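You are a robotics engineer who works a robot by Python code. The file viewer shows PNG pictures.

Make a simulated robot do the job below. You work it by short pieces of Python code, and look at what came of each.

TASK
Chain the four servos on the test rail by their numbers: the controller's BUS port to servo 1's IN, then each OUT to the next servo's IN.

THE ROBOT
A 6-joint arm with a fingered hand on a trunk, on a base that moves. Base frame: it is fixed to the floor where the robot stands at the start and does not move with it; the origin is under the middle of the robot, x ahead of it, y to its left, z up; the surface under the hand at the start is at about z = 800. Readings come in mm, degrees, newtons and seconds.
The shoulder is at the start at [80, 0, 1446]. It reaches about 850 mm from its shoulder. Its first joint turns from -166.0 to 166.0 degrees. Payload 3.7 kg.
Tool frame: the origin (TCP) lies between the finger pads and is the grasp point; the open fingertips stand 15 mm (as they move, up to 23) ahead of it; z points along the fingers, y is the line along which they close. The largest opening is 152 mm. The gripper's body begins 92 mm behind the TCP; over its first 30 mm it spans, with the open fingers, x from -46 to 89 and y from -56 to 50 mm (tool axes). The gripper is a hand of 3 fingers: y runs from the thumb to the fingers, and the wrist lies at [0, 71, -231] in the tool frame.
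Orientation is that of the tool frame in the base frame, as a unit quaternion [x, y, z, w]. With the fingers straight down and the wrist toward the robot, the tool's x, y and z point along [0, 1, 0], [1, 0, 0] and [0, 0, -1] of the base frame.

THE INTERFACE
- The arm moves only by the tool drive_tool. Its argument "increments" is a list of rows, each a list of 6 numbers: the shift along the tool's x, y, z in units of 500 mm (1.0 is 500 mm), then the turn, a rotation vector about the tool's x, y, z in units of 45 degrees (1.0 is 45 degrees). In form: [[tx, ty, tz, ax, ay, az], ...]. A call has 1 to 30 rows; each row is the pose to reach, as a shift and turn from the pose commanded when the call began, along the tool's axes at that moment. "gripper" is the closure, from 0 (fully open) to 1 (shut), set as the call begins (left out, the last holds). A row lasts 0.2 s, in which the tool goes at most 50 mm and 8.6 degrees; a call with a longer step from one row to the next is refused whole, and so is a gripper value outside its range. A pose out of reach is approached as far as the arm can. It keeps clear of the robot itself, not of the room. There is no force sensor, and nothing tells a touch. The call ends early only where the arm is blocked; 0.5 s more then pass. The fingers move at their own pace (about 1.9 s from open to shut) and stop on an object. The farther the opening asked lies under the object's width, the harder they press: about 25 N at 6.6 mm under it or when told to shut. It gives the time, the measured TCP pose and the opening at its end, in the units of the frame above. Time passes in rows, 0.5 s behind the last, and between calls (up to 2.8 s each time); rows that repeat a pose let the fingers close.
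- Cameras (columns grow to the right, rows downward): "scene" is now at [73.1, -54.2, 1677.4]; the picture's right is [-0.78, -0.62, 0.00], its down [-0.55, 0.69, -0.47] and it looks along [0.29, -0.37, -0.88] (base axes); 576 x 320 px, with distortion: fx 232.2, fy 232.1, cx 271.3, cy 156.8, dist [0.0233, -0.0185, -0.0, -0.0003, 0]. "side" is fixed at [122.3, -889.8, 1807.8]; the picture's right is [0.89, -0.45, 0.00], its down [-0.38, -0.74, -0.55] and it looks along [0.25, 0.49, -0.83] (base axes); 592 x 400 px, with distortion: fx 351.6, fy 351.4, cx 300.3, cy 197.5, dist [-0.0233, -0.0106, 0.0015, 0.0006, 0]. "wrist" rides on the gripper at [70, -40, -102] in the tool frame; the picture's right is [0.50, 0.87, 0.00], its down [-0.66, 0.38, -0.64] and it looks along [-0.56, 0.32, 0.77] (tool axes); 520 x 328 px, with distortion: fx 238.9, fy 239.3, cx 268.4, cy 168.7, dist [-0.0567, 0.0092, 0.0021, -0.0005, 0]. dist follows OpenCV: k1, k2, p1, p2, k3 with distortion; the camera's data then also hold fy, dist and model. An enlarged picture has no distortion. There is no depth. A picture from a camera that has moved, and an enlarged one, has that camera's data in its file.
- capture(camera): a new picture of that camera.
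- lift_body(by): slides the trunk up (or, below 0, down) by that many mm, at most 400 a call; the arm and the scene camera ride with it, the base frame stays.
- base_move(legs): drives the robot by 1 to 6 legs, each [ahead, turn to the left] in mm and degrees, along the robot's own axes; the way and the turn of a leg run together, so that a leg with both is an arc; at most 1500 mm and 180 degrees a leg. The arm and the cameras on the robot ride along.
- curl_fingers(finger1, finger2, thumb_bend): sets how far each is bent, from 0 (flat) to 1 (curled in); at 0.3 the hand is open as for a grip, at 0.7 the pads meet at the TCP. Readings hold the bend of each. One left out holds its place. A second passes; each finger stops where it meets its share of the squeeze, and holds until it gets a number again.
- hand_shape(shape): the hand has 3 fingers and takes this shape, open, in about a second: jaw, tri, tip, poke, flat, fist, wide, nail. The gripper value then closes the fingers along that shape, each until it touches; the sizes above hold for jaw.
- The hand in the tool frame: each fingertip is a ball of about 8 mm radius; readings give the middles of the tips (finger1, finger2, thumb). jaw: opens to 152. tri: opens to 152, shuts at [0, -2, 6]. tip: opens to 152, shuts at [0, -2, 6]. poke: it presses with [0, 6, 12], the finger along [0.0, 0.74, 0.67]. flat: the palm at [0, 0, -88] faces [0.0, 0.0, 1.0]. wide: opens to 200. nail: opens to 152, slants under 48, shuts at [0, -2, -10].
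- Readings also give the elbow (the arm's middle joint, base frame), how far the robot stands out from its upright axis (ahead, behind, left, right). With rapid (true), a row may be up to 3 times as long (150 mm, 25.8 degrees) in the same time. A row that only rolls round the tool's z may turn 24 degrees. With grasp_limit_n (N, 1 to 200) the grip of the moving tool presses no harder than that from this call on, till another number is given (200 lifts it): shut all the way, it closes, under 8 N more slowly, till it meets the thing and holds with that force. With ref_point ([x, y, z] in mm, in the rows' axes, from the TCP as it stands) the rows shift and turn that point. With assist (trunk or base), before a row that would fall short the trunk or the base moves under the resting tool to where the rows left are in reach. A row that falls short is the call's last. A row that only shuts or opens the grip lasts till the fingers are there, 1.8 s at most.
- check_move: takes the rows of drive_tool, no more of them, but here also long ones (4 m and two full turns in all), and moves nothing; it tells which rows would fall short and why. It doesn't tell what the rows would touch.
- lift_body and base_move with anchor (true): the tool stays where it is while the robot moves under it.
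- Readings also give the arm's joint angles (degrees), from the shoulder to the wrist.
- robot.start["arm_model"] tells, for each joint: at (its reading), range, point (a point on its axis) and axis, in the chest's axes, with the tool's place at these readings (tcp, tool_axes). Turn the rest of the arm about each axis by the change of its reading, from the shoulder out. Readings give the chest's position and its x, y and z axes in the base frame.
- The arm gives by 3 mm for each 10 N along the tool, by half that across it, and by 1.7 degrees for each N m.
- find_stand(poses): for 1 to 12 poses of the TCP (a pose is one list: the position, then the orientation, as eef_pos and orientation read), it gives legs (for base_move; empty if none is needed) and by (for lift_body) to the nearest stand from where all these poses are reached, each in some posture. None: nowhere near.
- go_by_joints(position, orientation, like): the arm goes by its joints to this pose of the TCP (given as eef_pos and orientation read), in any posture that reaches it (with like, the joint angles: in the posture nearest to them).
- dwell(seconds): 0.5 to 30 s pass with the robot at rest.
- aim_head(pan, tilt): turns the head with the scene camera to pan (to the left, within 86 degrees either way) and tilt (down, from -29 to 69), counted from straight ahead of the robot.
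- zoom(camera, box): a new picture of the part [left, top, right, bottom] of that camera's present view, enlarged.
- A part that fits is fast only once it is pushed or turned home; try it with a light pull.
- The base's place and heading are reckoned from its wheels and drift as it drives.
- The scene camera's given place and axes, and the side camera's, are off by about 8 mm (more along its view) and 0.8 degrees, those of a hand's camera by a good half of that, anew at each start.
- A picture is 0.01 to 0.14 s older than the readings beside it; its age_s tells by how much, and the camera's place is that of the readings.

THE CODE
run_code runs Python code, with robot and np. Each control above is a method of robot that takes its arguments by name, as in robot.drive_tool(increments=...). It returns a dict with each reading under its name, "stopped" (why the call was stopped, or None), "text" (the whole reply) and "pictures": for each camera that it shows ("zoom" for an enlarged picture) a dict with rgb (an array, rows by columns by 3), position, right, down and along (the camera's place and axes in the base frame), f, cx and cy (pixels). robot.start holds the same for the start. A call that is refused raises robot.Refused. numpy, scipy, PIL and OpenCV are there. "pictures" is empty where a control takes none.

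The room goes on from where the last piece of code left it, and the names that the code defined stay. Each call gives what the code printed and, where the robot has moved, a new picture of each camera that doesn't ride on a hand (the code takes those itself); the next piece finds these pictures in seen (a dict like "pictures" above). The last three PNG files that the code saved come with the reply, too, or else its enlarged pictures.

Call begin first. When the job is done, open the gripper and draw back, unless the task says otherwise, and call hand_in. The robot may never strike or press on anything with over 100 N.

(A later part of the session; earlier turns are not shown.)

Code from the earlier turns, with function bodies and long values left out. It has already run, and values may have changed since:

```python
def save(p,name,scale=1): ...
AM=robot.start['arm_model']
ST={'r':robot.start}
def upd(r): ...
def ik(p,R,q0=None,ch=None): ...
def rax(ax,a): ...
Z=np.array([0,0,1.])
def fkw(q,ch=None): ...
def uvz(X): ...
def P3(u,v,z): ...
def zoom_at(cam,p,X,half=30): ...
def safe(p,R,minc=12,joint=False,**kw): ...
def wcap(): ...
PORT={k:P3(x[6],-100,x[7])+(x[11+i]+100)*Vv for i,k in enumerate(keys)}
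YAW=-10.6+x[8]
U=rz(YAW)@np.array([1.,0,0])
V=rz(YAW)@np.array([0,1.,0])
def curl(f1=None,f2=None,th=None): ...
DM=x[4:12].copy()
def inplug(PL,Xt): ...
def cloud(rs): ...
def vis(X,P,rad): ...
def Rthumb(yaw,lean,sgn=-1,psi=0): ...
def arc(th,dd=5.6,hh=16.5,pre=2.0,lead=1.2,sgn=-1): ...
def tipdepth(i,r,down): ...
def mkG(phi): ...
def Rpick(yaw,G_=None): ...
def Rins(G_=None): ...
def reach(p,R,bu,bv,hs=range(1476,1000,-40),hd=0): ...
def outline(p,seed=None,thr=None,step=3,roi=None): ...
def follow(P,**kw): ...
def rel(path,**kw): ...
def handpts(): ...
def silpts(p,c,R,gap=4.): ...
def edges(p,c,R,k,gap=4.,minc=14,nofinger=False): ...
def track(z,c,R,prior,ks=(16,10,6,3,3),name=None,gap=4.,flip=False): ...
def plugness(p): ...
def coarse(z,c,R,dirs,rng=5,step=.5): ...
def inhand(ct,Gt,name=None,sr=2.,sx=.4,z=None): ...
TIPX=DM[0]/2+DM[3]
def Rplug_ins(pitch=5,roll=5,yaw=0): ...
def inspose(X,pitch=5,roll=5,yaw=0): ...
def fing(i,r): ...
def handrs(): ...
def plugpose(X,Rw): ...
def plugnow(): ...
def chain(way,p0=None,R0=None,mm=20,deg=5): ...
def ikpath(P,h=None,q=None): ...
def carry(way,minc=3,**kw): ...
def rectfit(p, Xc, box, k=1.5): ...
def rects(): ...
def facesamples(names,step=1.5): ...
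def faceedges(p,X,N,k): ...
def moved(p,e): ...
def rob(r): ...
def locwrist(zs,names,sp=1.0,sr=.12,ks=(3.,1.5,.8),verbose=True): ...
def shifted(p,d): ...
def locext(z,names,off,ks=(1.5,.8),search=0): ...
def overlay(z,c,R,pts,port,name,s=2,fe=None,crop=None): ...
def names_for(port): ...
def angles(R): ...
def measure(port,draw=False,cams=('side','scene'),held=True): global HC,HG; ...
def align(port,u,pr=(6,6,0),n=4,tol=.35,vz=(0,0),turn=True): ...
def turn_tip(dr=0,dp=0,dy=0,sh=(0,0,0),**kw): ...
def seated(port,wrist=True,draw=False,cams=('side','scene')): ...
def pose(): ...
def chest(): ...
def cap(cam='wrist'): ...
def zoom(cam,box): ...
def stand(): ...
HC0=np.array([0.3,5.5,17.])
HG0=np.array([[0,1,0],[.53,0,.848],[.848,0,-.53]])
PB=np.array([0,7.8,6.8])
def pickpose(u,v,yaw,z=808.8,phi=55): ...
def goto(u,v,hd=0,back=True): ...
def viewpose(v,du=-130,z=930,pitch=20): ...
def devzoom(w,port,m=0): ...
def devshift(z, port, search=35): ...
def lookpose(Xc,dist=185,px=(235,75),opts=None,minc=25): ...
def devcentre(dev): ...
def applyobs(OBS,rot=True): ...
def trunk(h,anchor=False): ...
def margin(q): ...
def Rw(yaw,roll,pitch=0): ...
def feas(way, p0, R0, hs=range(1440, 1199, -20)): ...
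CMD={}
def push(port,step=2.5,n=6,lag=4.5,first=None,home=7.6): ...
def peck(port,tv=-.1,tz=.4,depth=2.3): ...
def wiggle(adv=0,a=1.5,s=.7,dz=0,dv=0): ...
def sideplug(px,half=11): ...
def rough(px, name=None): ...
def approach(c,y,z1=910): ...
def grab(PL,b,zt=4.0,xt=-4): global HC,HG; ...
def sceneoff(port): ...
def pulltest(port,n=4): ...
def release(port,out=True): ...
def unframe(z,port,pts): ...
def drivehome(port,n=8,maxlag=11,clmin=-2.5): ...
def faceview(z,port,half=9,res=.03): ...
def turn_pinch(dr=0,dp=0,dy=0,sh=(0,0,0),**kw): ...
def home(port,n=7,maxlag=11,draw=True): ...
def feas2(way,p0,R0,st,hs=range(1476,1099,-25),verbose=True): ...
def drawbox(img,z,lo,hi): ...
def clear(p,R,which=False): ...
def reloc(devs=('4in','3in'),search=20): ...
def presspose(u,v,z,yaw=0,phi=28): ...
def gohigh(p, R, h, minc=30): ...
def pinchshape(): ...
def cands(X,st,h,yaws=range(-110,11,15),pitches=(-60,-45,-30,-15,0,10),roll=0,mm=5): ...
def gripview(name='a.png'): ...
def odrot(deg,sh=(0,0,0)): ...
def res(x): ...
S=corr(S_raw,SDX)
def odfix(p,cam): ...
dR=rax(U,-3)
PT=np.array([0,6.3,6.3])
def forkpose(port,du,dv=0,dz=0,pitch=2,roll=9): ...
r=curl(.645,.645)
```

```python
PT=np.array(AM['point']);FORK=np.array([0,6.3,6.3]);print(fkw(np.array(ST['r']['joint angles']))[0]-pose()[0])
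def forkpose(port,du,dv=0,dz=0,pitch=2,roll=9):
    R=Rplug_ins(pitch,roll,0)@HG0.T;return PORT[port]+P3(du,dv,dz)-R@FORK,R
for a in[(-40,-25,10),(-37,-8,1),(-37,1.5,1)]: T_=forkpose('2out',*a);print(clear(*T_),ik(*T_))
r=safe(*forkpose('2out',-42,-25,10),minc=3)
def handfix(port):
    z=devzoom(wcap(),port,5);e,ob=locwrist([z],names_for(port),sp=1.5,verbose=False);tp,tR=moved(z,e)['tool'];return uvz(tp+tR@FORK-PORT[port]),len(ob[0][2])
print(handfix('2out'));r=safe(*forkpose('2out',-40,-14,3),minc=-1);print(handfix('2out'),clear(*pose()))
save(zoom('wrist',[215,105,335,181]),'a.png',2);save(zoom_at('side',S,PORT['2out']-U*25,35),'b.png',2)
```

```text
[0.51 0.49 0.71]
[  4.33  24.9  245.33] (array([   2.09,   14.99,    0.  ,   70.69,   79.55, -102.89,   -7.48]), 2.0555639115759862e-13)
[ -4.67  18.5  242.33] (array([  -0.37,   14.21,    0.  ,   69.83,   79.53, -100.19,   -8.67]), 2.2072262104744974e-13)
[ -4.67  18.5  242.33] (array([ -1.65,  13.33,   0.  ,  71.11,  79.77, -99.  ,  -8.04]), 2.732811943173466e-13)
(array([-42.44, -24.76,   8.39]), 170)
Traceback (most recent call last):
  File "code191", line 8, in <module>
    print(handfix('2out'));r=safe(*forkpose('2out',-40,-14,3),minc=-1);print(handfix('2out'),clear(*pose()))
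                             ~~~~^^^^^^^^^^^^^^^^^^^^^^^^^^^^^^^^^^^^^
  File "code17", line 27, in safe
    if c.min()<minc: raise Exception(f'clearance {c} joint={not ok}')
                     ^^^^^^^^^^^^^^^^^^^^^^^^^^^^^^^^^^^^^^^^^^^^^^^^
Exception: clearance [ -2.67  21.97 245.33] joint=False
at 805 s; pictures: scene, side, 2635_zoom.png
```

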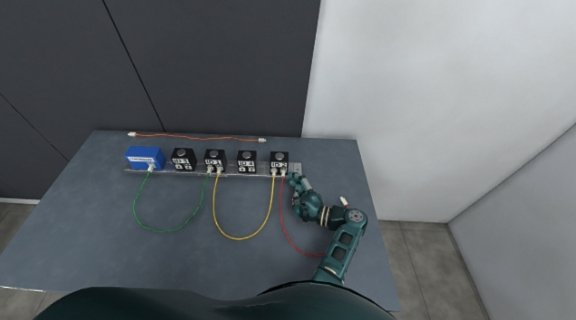

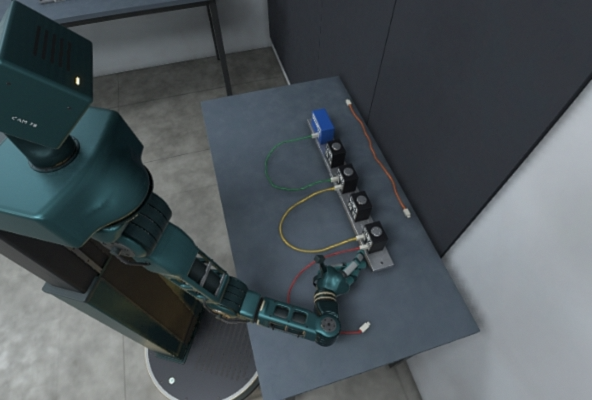

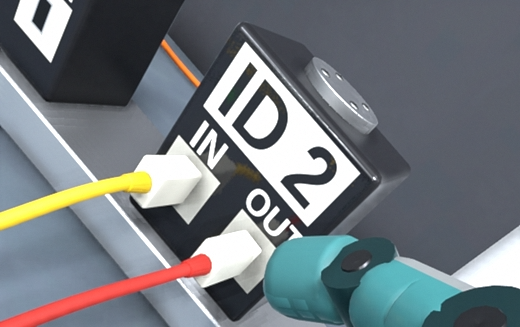

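```python
FP=dict(pitch=3,roll=19)
T_=forkpose('2out',-37,1.5,1,**FP);print(clear(*T_),ik(*T_))
r=safe(*forkpose('2out',-40,-15,3,**FP),minc=1);b,n=handfix('2out');print(b,n)
rel([P3(*(np.array([-38,-6,0])-b)),P3(*(np.array([-37,2,-.3])-b))],mm=4);b,n=handfix('2out');print(b,n,clear(*pose()))
r=curl(.678,.678);print(r['fingertips'])
save(zoom('wrist',[215,105,335,181]),'a.png',2);save(zoom_at('side',S,PORT['2out']-U*25,35),'b.png',2);save(zoom_at('scene',cap('scene'),PORT['2out']-U*25,35),'c.png',2)
```

```text
[  4.75  19.09 242.05] (array([ -2.84,  12.05,   0.  ,  80.25,  71.14, -99.06,  -3.74]), 2.201525573032883e-13)
[-40.91 -13.51  -0.48] 154
[-37.84   1.36   0.6 ] 133 [  5.59  18.52 241.17]
[[11.6, 7.1, 5.5], [-12.1, 7.3, 6.5], [0.0, 35.1, -11.0]]
at 809 s; pictures: scene, side, a.png, b.png, c.png
```

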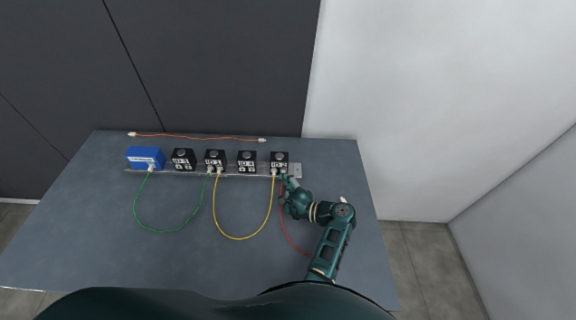

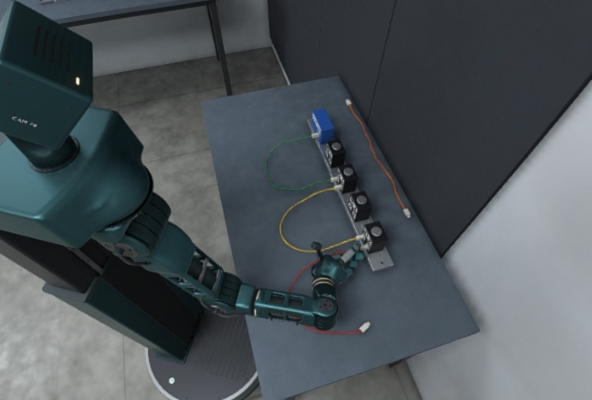

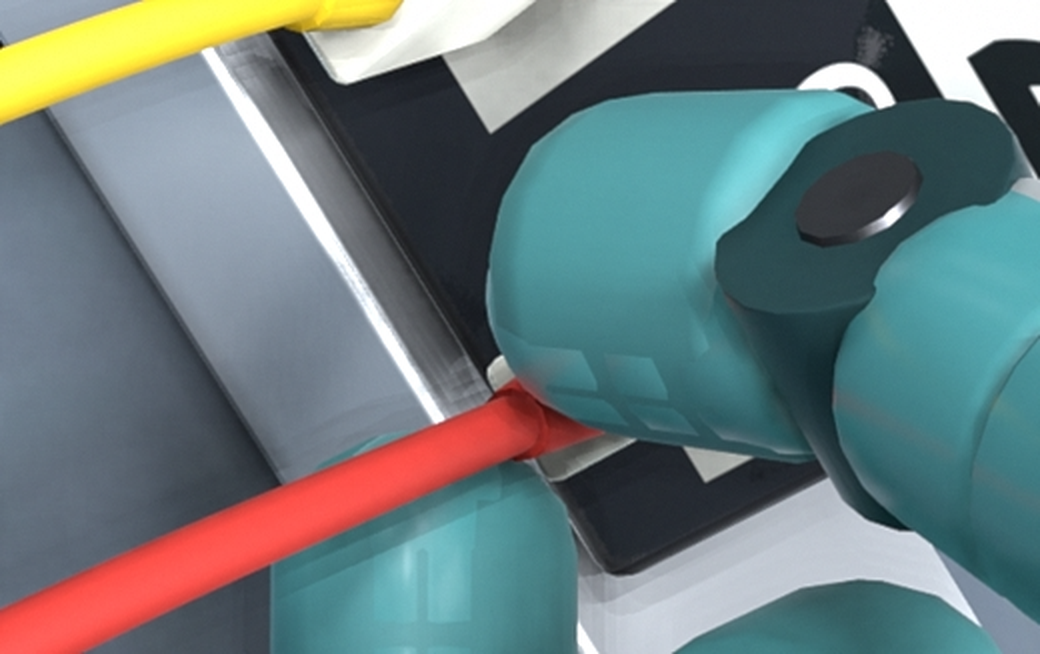

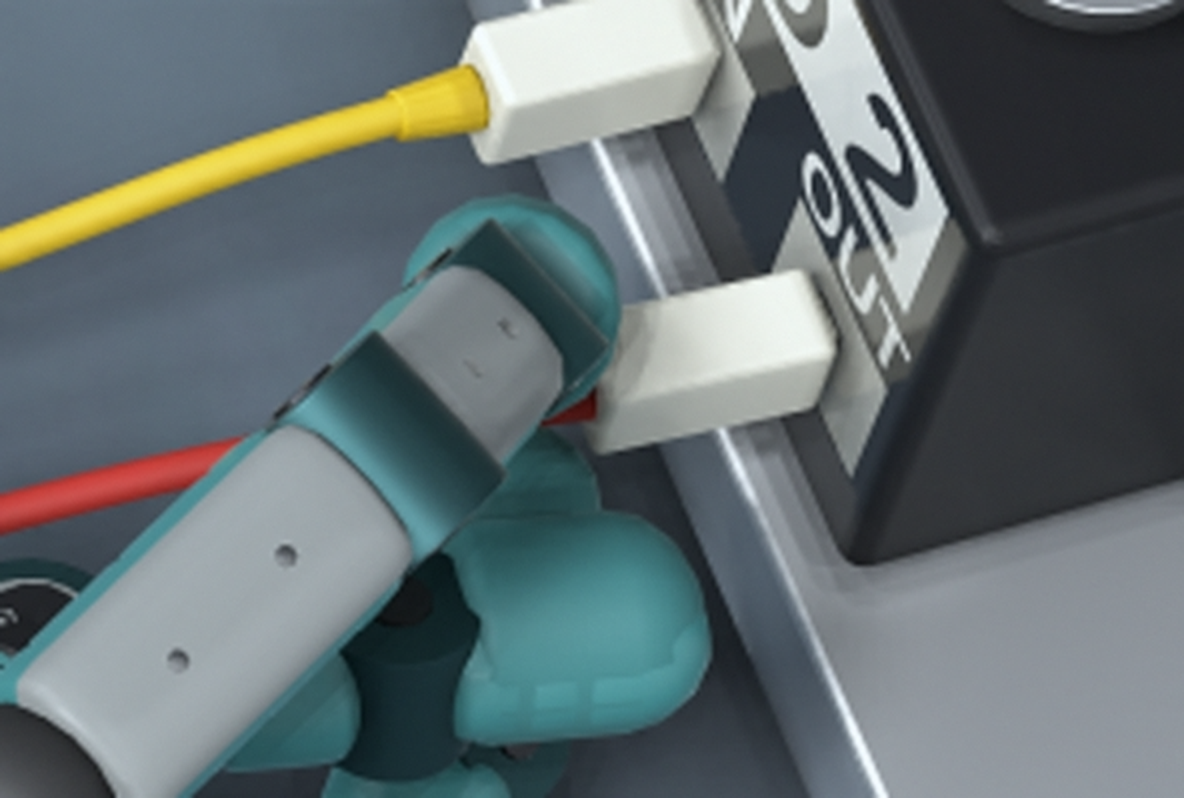

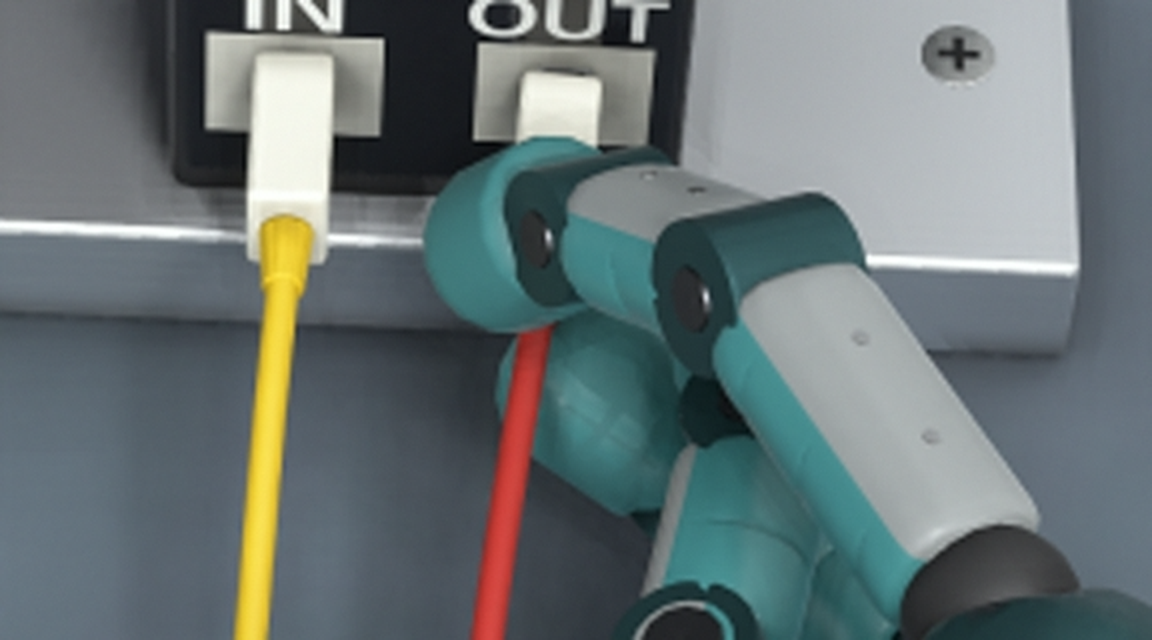

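```python
import inspect
print(pose())
```

```text
(array([ 482.42, -563.55,  845.6 ]), array([[ 0.1 ,  0.39,  0.91],
       [ 0.31, -0.88,  0.34],
       [ 0.94,  0.25, -0.21]]))
at 809 s; pictures: none, as the robot has not moved
```

```python
print(handfix('2out'), clear(*pose()))
print(seated('2out',wrist=False))
for k in range(3):
    rel([P3(2.5,-.4,0)],mm=1.5)
    print(k,handfix('2out'),clear(*pose()))
print(seated('2out',wrist=False))
z=zoom_at('scene',PORT['2out']-U*15,30) if 'zoom_at' in globals() else None
```

```text
(array([-37.93,   1.19,   0.68]), 133) [  7.88  21.28 242.68]
2out seated tip [ 6.51 -0.08 -0.02] pitch,roll,yaw [ 0.8  2.7 -3.1] [('side', 88)]
[ 6.51 -0.08 -0.02]
0 (array([-35.07,   1.21,   0.74]), 134) [  8.08  19.4  240.41]
1 (array([-32.92,   0.71,   0.36]), 133) [  8.23  17.9  238.66]
2 (array([-32.62,   0.53,  -0.09]), 136) [  8.29  17.3  236.23]
2out seated tip [ 7.04 -0.13 -0.01] pitch,roll,yaw [ 2.4  3.4 -5.5] [('side', 60), ('scene', 13)]
[ 7.04 -0.13 -0.01]
Traceback (most recent call last):
  File "code195", line 7, in <module>
    z=zoom_at('scene',PORT['2out']-U*15,30) if 'zoom_at' in globals() else None
      ~~~~~~~^^^^^^^^^^^^^^^^^^^^^^^^^^^^^^
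  File "code16", line 32, in zoom_at
    uv=proj(p,X);d=np.linalg.norm(np.array(X)-p['position']);h,w=p['rgb'].shape[:2]
  File "code3", line 18, in proj
    X=np.atleast_2d(np.array(X,float)); Y=(X-p['position'])@Rc(p)
                                             ~^^^^^^^^^^^^
IndexError: only integers, slices (`:`), ellipsis (`...`), numpy.newaxis (`None`) and integer or boolean arrays are valid indices
at 812 s; pictures: scene, side, 2663_zoom.png, 2664_zoom.png, 2666_zoom.png
```

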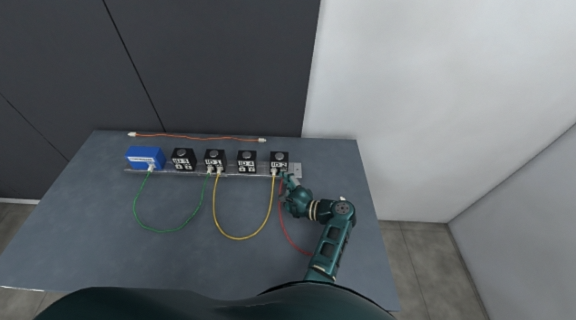

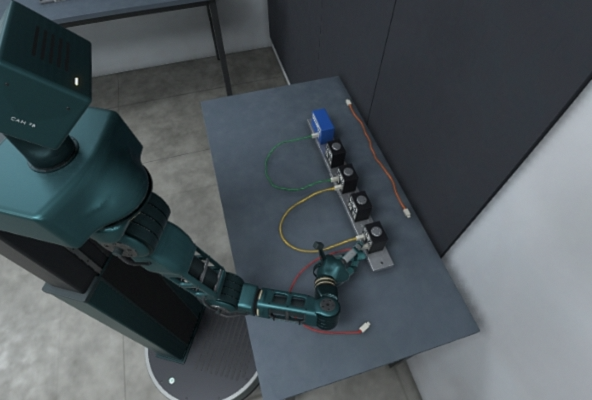

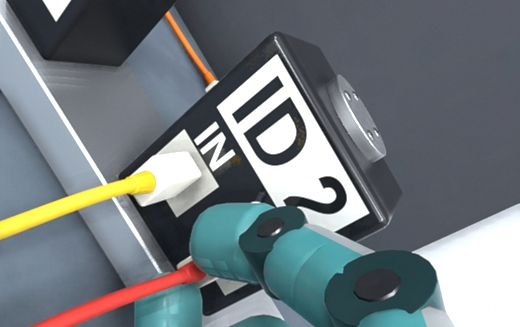

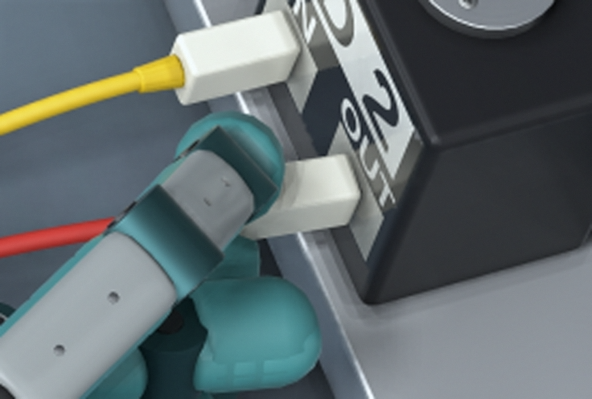

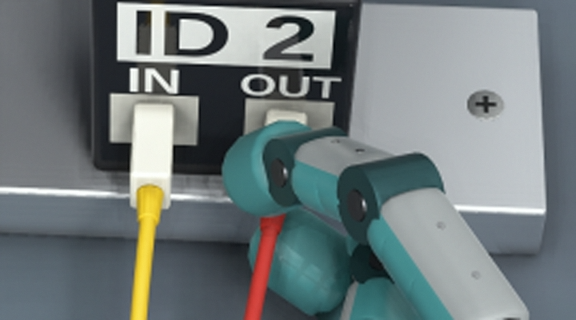

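```python
for k in range(2):
    rel([P3(2.2,-.5,0.2)],mm=1.5)
    print(k,handfix('2out'),clear(*pose()))
    print(seated('2out',wrist=False))
```

```text
0 (array([-30.15,  -0.84,  -1.14]), 144) [ 10.21  14.5  230.6 ]
2out seated tip [ 7.42 -0.22 -0.24] pitch,roll,yaw [-0.5 -2.6 -2.1] [('side', 53), ('scene', 26)]
[ 7.42 -0.22 -0.24]
1 (array([-26.18,   0.38,   2.72]), 134) [  8.11  10.82 232.17]
2out seated tip [ 7.5   0.08 -0.21] pitch,roll,yaw [-2.2  6.6  0.1] [('side', 44), ('scene', 10)]
[ 7.5   0.08 -0.21]
at 815 s; pictures: scene, side, 2676_zoom.png, 2677_zoom.png, 2679_zoom.png
```

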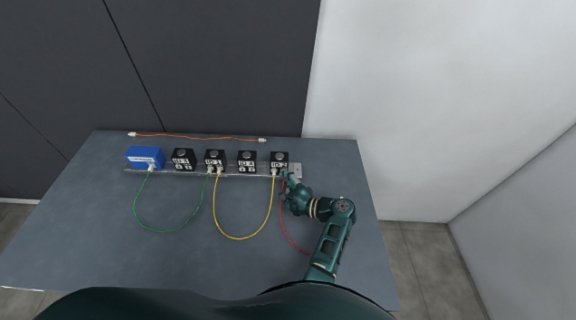

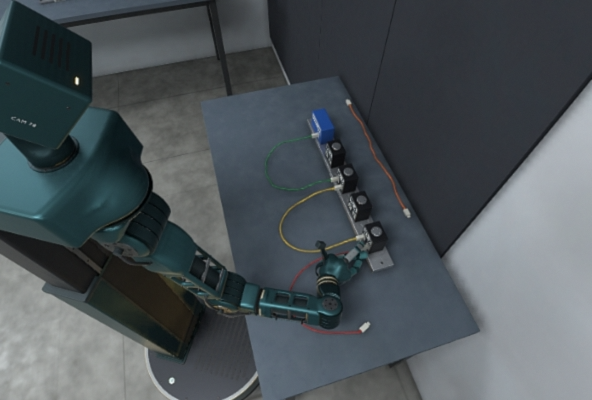

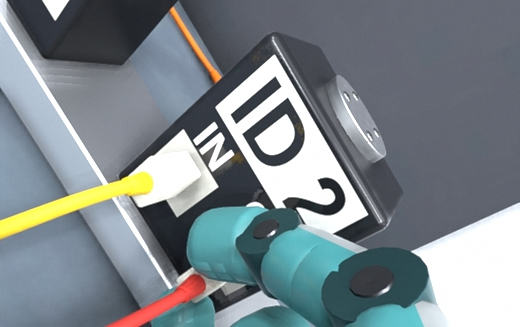

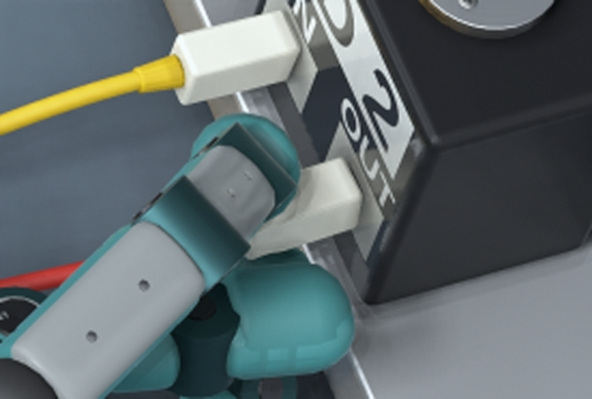

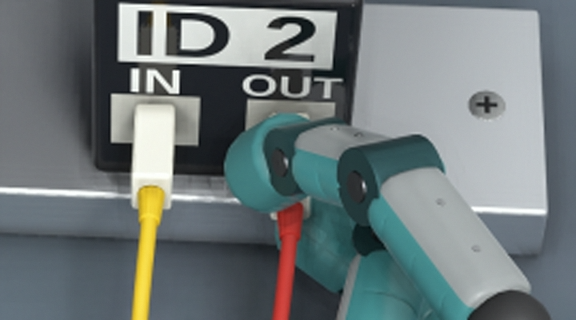

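```python
r=curl(.645,.645);print(r['fingertips'],clear(*pose()))
r=upd(robot.dwell(seconds=.5))
print(handfix('2out'))
rel([P3(-6,0,-1.5),P3(-10,-4,-1.5)],mm=3);print(handfix('2out'),clear(*pose()),r['joints'] if 'joints' in r else r.keys())
print(seated('2out',wrist=False))
```

```text
[[17.4, 9.6, 5.8], [-18.7, 10.9, 6.7], [0.0, 35.1, -11.0]] [  6.08   7.97 229.47]
(array([-25.45,  -0.29,   1.7 ]), 142)
(array([-34.85,  -4.34,   0.53]), 142) [  5.01  15.64 238.19] dict_keys(['stopped', 'text', 'time_s', 'eef_pos', 'orientation', 'opening', 'shape', 'bend', 'fingertips', 'joint angles', 'elbow', 'trunk travel left (down, up)', 'robot x, y, heading', 'stands out', 'chest position', 'chest axes', 'head pan, tilt', 'pictures'])
2out seated tip [ 7.35  0.21 -0.09] pitch,roll,yaw [1.8 5.9 0.7] [('side', 65), ('scene', 20)]
[ 7.35  0.21 -0.09]
at 818 s; pictures: scene, side, 2687_zoom.png, 2688_zoom.png, 2690_zoom.png
```

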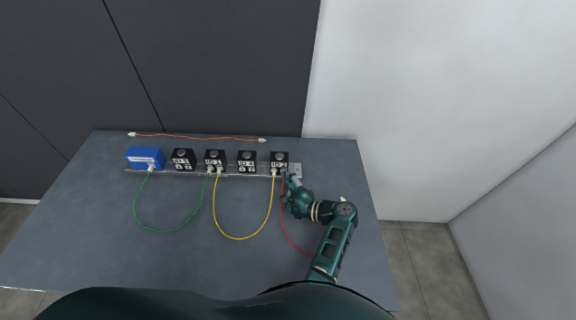

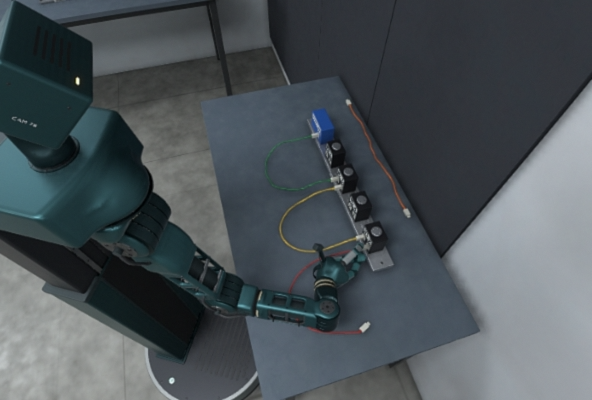

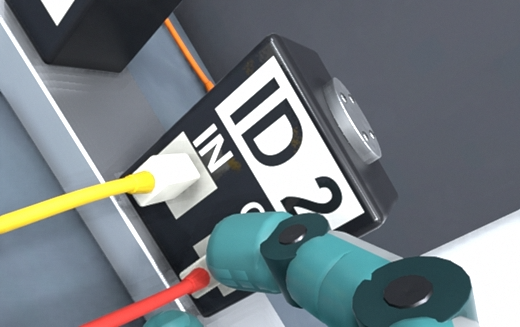

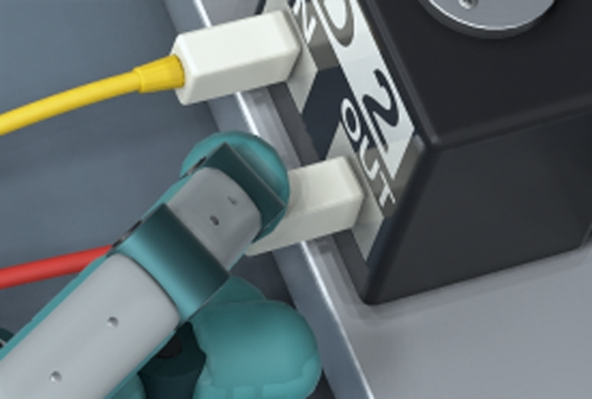

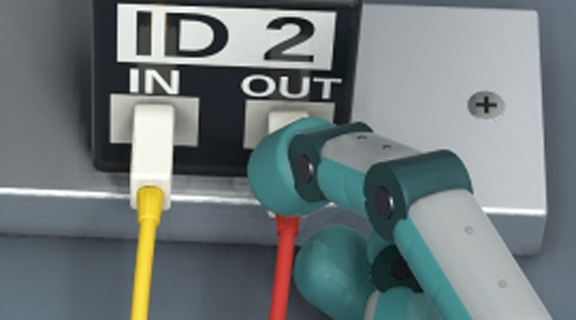

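```python
r=rel([P3(-2,-12,1),P3(-5,-30,4),P3(-8,-42,14)],mm=6);print(clear(*pose()),r['joint angles'])
r=upd(robot.lift_body(by=70));print(clear(*pose()),chest()[0])
print(seated('2out'))
print(seated('2in'))
```

```text
[ 18.87  29.76 246.38] [3.6, 15.3, 0.0, 78.4, 71.3, -105.3, -4.8]
[ 87.66  50.21 245.66] [ -57.83 -435.5  1331.  ]
2out seated tip [ 7.39  0.08 -0.33] pitch,roll,yaw [1.3 5.2 0.1] [('wrist', 49), ('side', 35), ('scene', 45)]
[ 7.39  0.08 -0.33]
2in seated tip [ 7.25 -0.04  0.05] pitch,roll,yaw [ 3.8  3.5 -0.1] [('wrist', 58), ('side', 66), ('scene', 40)]
[ 7.25 -0.04  0.05]
at 822 s; pictures: scene, side, 2702_zoom.png, 2703_zoom.png, 2705_zoom.png
```

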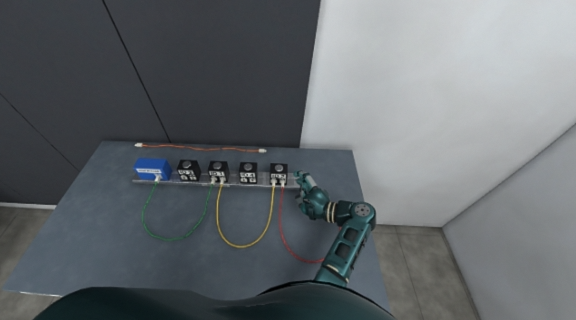

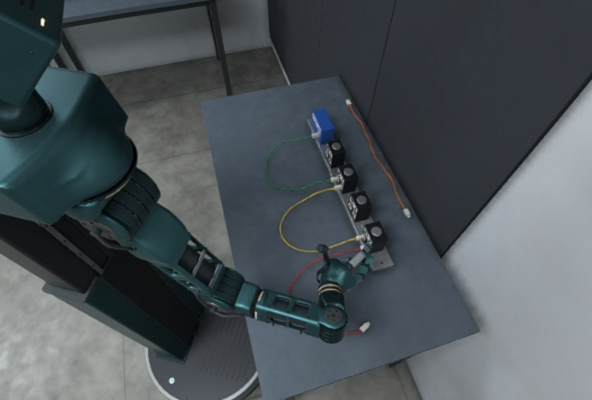

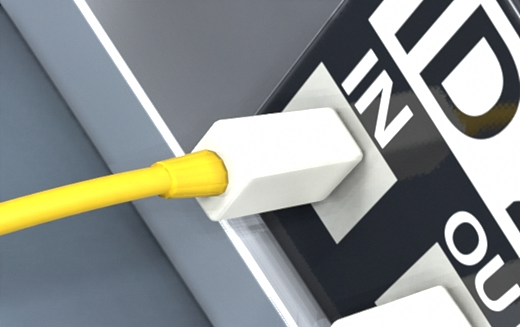

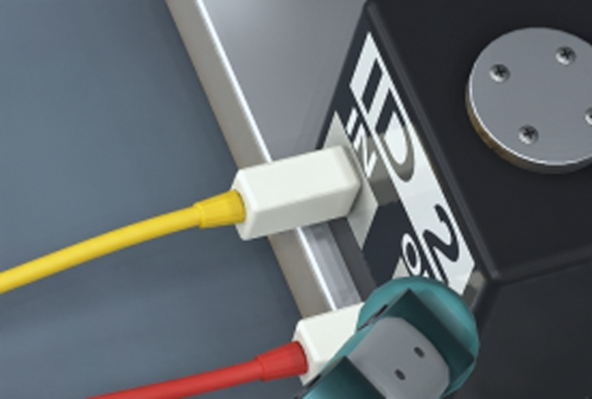

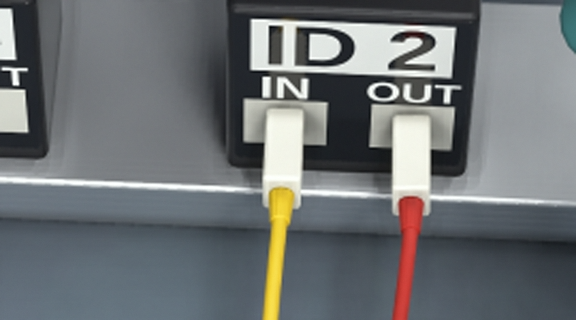

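```python
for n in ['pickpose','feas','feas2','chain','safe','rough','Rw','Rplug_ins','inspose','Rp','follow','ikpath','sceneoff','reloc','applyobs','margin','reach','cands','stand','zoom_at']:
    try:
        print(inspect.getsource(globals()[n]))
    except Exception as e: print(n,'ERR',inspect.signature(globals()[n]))
r=trunk(1410)
c,y,up=rough((364,327));print(c,y,up)
```

```text
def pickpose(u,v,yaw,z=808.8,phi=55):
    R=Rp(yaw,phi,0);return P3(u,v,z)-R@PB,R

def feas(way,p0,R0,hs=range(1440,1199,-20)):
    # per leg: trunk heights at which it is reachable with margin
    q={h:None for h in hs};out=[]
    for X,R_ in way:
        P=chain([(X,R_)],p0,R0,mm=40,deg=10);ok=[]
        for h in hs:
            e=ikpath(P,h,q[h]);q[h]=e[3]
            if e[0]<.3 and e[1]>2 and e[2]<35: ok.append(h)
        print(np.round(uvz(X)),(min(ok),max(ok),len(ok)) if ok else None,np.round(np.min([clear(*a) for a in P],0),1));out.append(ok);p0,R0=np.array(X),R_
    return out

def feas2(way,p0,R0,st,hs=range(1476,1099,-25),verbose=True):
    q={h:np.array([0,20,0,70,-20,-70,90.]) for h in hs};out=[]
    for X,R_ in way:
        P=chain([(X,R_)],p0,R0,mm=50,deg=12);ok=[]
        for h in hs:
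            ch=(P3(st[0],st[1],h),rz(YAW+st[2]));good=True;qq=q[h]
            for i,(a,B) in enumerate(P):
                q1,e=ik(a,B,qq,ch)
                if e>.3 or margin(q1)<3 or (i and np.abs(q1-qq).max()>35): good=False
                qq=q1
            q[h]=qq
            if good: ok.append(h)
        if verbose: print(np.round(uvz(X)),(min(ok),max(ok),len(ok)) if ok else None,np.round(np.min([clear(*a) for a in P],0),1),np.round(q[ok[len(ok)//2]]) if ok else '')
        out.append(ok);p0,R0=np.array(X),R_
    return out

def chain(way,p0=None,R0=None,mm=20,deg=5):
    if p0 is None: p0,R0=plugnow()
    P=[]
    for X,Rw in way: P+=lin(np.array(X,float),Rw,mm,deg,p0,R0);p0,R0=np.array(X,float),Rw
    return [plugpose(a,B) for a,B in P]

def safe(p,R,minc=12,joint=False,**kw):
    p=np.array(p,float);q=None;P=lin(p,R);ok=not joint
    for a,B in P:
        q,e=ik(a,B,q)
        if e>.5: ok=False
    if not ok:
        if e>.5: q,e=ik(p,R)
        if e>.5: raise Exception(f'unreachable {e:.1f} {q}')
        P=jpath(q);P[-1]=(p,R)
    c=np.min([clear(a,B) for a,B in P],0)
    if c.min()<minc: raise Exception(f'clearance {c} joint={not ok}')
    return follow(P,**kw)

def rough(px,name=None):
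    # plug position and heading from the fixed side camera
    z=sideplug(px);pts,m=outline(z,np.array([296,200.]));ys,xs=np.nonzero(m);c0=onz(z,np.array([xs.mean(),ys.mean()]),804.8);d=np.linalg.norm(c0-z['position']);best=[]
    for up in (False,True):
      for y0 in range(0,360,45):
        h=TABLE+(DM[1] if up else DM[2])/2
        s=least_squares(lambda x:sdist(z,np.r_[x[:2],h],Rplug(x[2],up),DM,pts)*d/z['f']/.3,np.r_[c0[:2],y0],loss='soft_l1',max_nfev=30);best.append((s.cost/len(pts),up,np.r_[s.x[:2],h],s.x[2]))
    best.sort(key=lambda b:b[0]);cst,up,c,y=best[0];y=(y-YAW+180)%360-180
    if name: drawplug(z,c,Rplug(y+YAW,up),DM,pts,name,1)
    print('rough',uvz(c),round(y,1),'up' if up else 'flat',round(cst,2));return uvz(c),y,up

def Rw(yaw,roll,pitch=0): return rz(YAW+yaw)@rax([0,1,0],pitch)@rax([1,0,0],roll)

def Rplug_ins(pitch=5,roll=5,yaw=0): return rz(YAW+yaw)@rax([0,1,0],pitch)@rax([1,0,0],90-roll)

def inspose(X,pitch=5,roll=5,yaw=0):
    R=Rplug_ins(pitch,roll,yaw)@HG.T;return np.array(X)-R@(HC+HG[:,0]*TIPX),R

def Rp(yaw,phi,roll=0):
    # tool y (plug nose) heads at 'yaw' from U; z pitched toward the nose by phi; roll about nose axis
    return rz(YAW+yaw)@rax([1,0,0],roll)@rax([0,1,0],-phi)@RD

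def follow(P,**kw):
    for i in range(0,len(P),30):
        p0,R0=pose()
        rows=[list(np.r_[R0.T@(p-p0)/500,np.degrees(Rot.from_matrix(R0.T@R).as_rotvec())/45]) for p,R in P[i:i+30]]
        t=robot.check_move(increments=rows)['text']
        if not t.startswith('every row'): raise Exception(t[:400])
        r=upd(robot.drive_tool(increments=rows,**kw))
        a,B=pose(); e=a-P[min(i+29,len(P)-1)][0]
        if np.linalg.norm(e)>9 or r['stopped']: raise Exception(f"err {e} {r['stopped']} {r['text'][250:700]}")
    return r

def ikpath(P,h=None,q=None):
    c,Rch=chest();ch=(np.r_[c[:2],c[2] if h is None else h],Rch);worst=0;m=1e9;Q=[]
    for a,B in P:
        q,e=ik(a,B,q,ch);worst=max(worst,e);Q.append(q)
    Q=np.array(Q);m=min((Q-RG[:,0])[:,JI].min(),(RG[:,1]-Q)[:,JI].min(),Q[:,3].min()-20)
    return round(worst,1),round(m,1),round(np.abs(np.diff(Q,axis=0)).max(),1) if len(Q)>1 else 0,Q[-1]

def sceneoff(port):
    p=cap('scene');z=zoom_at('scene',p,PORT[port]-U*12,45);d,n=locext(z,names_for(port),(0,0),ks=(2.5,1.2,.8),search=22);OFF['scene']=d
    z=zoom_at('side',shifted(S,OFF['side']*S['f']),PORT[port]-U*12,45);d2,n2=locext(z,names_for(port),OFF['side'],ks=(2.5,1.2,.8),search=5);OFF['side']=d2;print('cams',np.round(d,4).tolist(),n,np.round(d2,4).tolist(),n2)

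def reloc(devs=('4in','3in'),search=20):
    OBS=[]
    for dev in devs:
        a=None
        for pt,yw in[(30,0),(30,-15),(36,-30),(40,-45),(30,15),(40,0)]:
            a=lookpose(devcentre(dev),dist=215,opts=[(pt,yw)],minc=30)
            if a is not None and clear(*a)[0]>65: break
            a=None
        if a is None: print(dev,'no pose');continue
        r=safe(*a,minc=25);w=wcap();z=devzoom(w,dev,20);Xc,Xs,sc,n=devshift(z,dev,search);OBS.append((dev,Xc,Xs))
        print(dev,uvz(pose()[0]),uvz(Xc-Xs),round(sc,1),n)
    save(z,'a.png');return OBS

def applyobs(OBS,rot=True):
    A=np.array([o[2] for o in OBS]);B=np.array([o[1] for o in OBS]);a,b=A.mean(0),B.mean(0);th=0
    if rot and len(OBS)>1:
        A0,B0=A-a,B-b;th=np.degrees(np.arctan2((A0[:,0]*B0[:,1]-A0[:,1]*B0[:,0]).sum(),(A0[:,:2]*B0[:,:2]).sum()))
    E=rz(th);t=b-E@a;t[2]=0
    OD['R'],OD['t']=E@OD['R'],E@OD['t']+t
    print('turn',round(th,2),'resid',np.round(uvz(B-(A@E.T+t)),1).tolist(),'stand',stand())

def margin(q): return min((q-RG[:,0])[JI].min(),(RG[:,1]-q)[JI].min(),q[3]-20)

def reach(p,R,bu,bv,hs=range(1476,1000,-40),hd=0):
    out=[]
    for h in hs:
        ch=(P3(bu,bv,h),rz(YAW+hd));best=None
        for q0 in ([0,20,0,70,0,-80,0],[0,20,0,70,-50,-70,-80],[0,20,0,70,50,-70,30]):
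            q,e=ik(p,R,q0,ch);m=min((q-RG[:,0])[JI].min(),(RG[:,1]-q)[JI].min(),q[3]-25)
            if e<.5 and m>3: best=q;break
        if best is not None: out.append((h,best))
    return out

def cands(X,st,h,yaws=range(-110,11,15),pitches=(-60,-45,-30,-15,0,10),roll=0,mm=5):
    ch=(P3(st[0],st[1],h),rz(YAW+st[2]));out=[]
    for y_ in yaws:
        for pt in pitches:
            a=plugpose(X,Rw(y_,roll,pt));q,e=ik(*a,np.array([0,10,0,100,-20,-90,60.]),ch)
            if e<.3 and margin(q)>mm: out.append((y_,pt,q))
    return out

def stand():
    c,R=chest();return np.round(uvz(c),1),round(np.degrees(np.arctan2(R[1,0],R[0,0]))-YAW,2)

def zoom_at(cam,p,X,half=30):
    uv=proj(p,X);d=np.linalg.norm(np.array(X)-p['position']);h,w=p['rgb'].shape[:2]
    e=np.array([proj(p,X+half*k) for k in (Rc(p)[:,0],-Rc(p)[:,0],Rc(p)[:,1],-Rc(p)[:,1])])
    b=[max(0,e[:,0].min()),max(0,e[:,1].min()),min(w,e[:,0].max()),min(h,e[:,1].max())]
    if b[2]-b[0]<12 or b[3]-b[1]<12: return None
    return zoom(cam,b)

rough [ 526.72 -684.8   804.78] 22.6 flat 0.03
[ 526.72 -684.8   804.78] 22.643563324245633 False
at 823 s; pictures: scene, side, 2708_zoom.png
```

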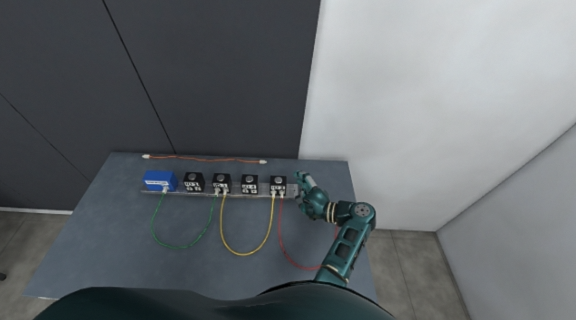

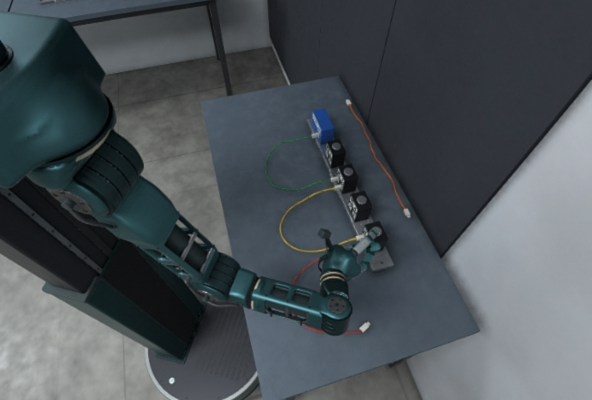

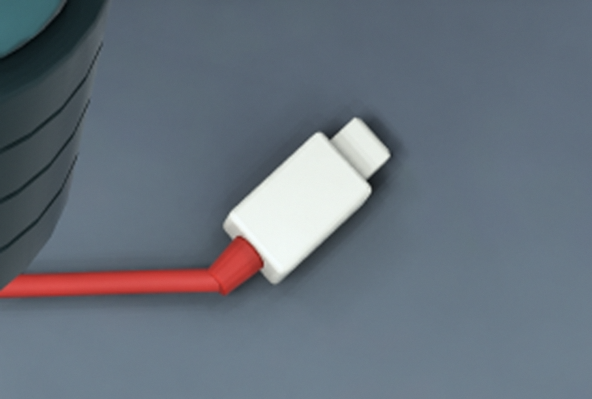

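```python
HC,HG=HC0.copy(),HG0.copy()
print(stand(),TIPX,DM,HC0,np.round(HG0,2))
p='3in'
for st in [(18.6,-438.8,-29.6),(18.6,-438.8,0),(18.6,-438.8,25),(18.6,-300,0)]:
    print(st)
    way=[(P3(520,-670,900),Rw(15,10,5)),(P3(500,-580,990),Rw(5,40,10)),(P3(490,-450,1000),Rw(0,60,10)),(P3(500,-280,970),Rw(0,75,8)),(P3(530,-110,910),Rplug_ins(7,4)),(P3(530,-98.5,890),Rplug_ins(7,4)),(PORT[p]-U*(TIPX+30)+Z*8,Rplug_ins(6,3)),(PORT[p]-U*(TIPX-16),Rplug_ins(3,1))]
    feas2(way,P3(526.7,-684.8,830),Rw(22.6,0,0),st)
```

```text
(array([  17.6, -439.5, 1409.7]), np.float64(-29.63)) 19.693551971191937 [23.69 13.83  9.56  7.85  8.98  4.1   1.04  0.7 ] [ 0.3  5.5 17. ] [[ 0.    1.    0.  ]
 [ 0.53  0.    0.85]
 [ 0.85  0.   -0.53]]
(18.6, -438.8, -29.6)
[ 520. -670.  900.] (1351, 1476, 6) [ 64.7 153.6 302.4] [  13.   16.    0.   85.   17. -102.  -52.]
[ 500. -580.  990.] None [125.1 171.4 313.4] 
[ 490. -450. 1000.] None [178.8 154.2 330.5] 
[ 500. -280.  970.] (1301, 1476, 8) [131.5 132.8 329.6] [-34.  -9.   0. 108.  69. -73.  19.]
[ 530. -110.  910.] (1101, 1451, 15) [ 60.4  88.2 300.1] [-64.   4.   0.  94.  70. -41.  26.]
[530. -99. 890.] (1101, 1426, 14) [ 40.4  84.7 300.1] [-65.   6.   0.  94.  68. -40.  28.]
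[568. -99. 852.] (1101, 1351, 11) [  0.6  42.1 262.2] [-62.  11.   0.  83.  78. -41.  16.]
[614. -99. 844.] (1101, 1301, 9) [-11.3  -2.4 217.2] [-58.  18.   0.  73.  86. -43.   6.]
(18.6, -438.8, 0)
[ 520. -670.  900.] (1351, 1476, 6) [ 64.7 153.6 302.4] [  48.   20.    0.   80.   16. -101.  -58.]
[ 500. -580.  990.] None [125.1 171.4 313.4] 
[ 490. -450. 1000.] None [178.8 154.2 330.5] 
[ 500. -280.  970.] (1401, 1476, 4) [131.5 132.8 329.6] [  5. -10.   0.  99.  73. -79.   5.]
[ 530. -110.  910.] (1126, 1451, 14) [ 60.4  88.2 300.1] [-29.  -1.   0. 100.  72. -46.  25.]
[530. -99. 890.] (1101, 1426, 14) [ 40.4  84.7 300.1] [-31.   0.   0. 100.  70. -45.  27.]
[568. -99. 852.] (1101, 1376, 12) [  0.6  42.1 262.2] [-27.   6.   0.  89.  78. -46.  17.]
[614. -99. 844.] (1101, 1326, 10) [-11.3  -2.4 217.2] [-24.  13.   0.  80.  85. -48.   9.]
(18.6, -438.8, 25)
[ 520. -670.  900.] (1351, 1451, 5) [ 64.7 153.6 302.4] [ 75.  25.   0.  70.  16. -99. -61.]
[ 500. -580.  990.] None [125.1 171.4 313.4] 
[ 490. -450. 1000.] None [178.8 154.2 330.5] 
[ 500. -280.  970.] (1451, 1451, 1) [131.5 132.8 329.6] [ 38.  -7.   0.  90.  74. -85.  -2.]
[ 530. -110.  910.] (1126, 1451, 14) [ 60.4  88.2 300.1] [  3.  -2.   0. 102.  75. -53.  23.]
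[530. -99. 890.] (1101, 1451, 15) [ 40.4  84.7 300.1] [  1.  -1.   0.  96.  77. -49.  18.]
[568. -99. 852.] (1101, 1376, 12) [  0.6  42.1 262.2] [  3.   5.   0.  91.  79. -52.  16.]
[614. -99. 844.] (1101, 1326, 10) [-11.3  -2.4 217.2] [  6.  12.   0.  82.  85. -53.   8.]
(18.6, -300, 0)
[ 520. -670.  900.] (1276, 1351, 4) [ 64.7 153.6 302.4] [  58.   43.    0.   59.   16. -107.  -67.]
[ 500. -580.  990.] None [125.1 171.4 313.4] 
[ 490. -450. 1000.] None [178.8 154.2 330.5] 
[ 500. -280.  970.] None [131.5 132.8 329.6] 
[ 530. -110.  910.] None [ 60.4  88.2 300.1] 
[530. -99. 890.] None [ 40.4  84.7 300.1] 
[568. -99. 852.] None [  0.6  42.1 262.2] 
[614. -99. 844.] None [-11.3  -2.4 217.2]
at 823 s; pictures: none, as the robot has not moved
```

```python
st=(17.6,-439.5,-29.6)
for way in [
 [(P3(520,-680,880),Rw(15,5,0)),(P3(500,-600,950),Rw(5,20,-15)),(P3(490,-480,980),Rw(0,40,-15)),(P3(495,-370,980),Rw(0,60,-5)),(P3(500,-260,960),Rw(0,75,5)),(P3(520,-130,920),Rplug_ins(7,4)),(P3(530,-98.5,890),Rplug_ins(7,4))],
 [(P3(520,-680,880),Rw(15,0,0)),(P3(500,-600,950),Rw(10,5,-15)),(P3(490,-480,980),Rw(10,20,-20)),(P3(495,-370,980),Rw(10,45,-10)),(P3(500,-260,960),Rw(5,70,5)),(P3(520,-130,920),Rplug_ins(7,4)),(P3(530,-98.5,890),Rplug_ins(7,4))]]:
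    feas2(way,P3(526.7,-684.8,830),Rw(22.6,0,0),st);print()
```

```text
[ 520. -680.  880.] (1301, 1476, 8) [ 55.2 154.1 302.8] [ 15.  13.   0.  88.  18. -95. -56.]
[ 500. -600.  950.] (1301, 1476, 8) [100.6 161.6 315.4] [ 15.  -1.   0. 108.  38. -98. -41.]
[ 490. -480.  980.] (1301, 1476, 8) [136.1 146.  334.4] [  2. -11.   0. 117.  51. -95. -21.]
[ 495. -370.  980.] (1251, 1476, 10) [148.8 139.4 336.4] [-16. -11.   0. 119.  62. -90.   5.]
[ 500. -260.  960.] (1176, 1476, 13) [119.3 127.2 330.7] [-39.  -8.   0. 115.  66. -70.  24.]
[ 520. -130.  920.] (1101, 1451, 15) [ 70.4  98.4 310.1] [-62.   1.   0. 100.  69. -44.  29.]
[530. -99. 890.] (1101, 1426, 14) [ 40.4  84.7 300.1] [-65.   6.   0.  94.  69. -40.  28.]

[ 520. -680.  880.] (1276, 1476, 9) [ 56.  153.6 302.9] [ 13.  11.   0.  91.  15. -92. -56.]
[ 500. -600.  950.] (1301, 1476, 8) [ 98.4 159.9 315.4] [ 11.  -5.   0. 113.  28. -90. -46.]
[ 490. -480.  980.] (1276, 1476, 9) [137.  147.8 333.7] [ -1. -13.   0. 121.  39. -89. -32.]
[ 495. -370.  980.] (1276, 1476, 9) [151.9 138.7 332.8] [-17.  -8.   0. 116.  52. -94.  -9.]
[ 500. -260.  960.] (1201, 1476, 12) [124.5 126.5 329.1] [-36.  -5.   0. 115.  64. -80.  24.]
[ 520. -130.  920.] (1101, 1451, 15) [ 70.4  98.4 310.1] [-62.   1.   0. 100.  69. -44.  29.]
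[530. -99. 890.] (1101, 1426, 14) [ 40.4  84.7 300.1] [-65.   6.   0.  94.  69. -40.  28.]
at 823 s; pictures: none, as the robot has not moved
```

```python
r=curl(.6,.6);r=curl(.612,.612);print(r['fingertips'])
r=upd(robot.aim_head(pan=10,tilt=50))
PL,b=approach(c,y,z1=900);print(b,clear(*pose()))
```

```text
[[22.0, 12.4, 5.9], [-21.9, 12.8, 5.7], [0.0, 35.1, -11.0]]
plug [ 526.07 -685.51  804.23] yaw(table) 22.7 flat cost [(np.float64(0.105), False)] 116
[ 525.91 -685.53  804.28] 22.727074645925732 0.09512172998820134
hover [-4.12  0.1   8.99] 0.97
[-7.06  2.15  9.68] [  9.31 143.32 293.77]
at 833 s; pictures: scene, side, a.png, b.png
```

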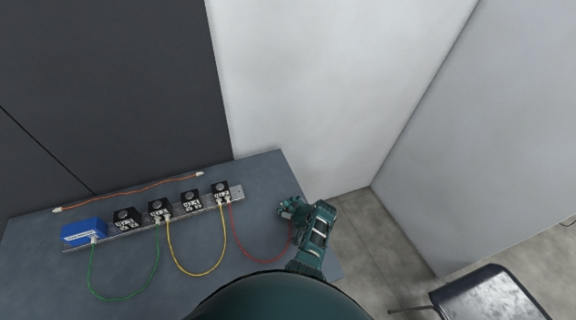

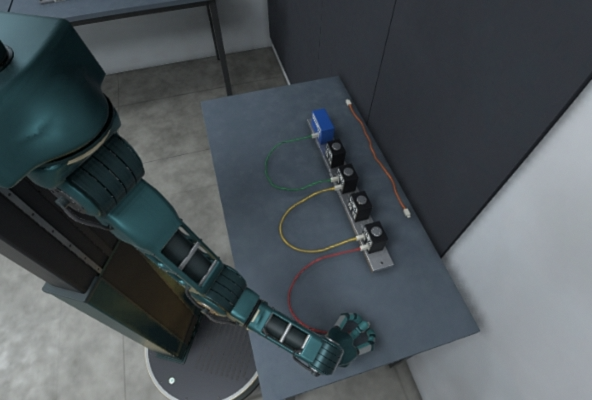

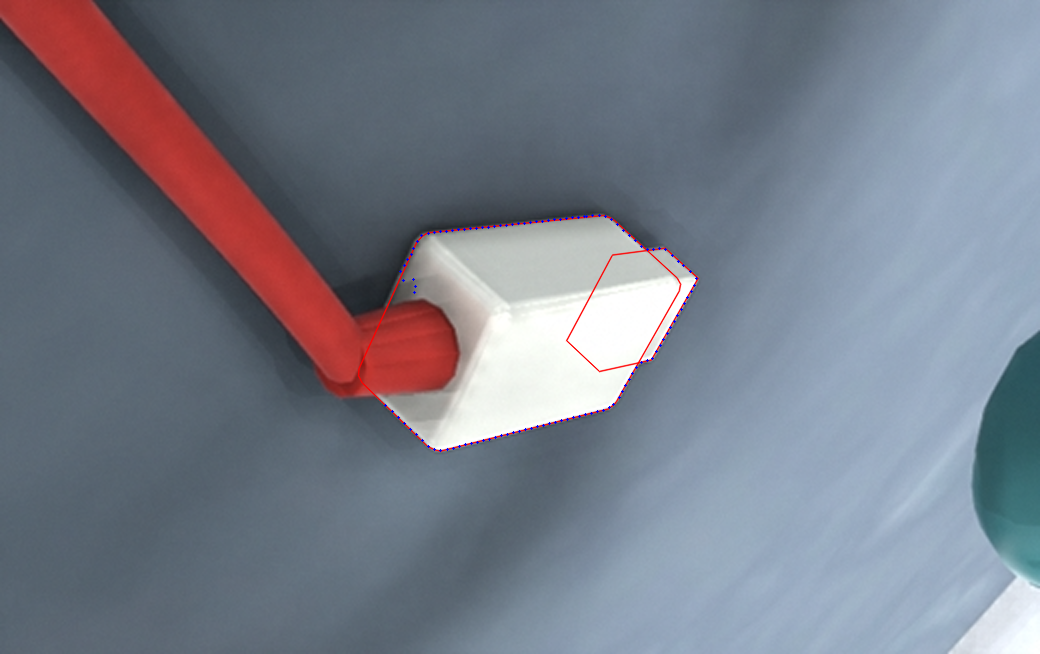

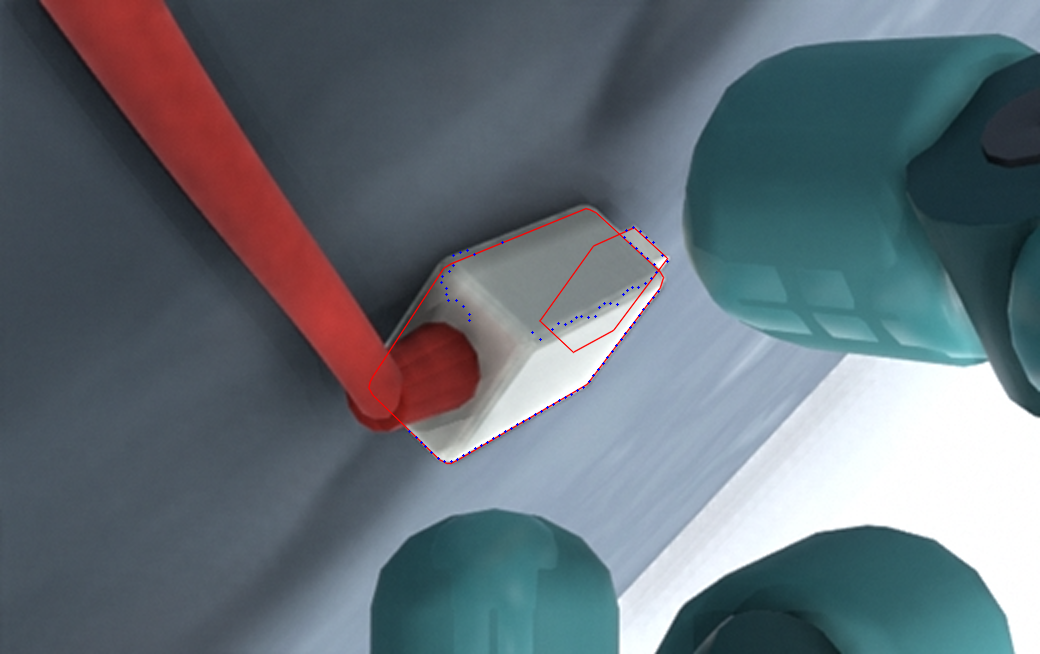

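```python
PLa=dict(PL);PLa['c']=P3(525.91,-685.53,804.28);PLa['yaw']=22.727+YAW
print(inplug(PLa,PB),inplug(PL,PB),uvz(PL['c']),PL['yaw']-YAW,PL.keys())
```

```text
[-5.29  0.31  9.48] [-7.06  2.15  9.68] [ 528.24 -686.47  804.08] 23.333803687191942 dict_keys(['c', 'yaw', 'up', 'R', 'tool', 'cost', 'n'])
at 833 s; pictures: none, as the robot has not moved
```

```python
PL=grab(PLa,np.array([-4.8,.25,9.35]))
```

```text
before closing [-17.02   6.61   5.8 ] 1.4 21.8
again [-12.01   4.79   2.86]
[[13.8, 8.1, 11.1], [-14.7, 8.1, 11.4], [0.0, 35.1, -11.0]] [0.64, 0.64, 0.77]
[[12.6, 7.4, 12.1], [-12.5, 7.9, 10.2], [0.0, 35.1, -11.0]] [0.64, 0.64, 0.77]
at 837 s; pictures: scene, side, a.png
```

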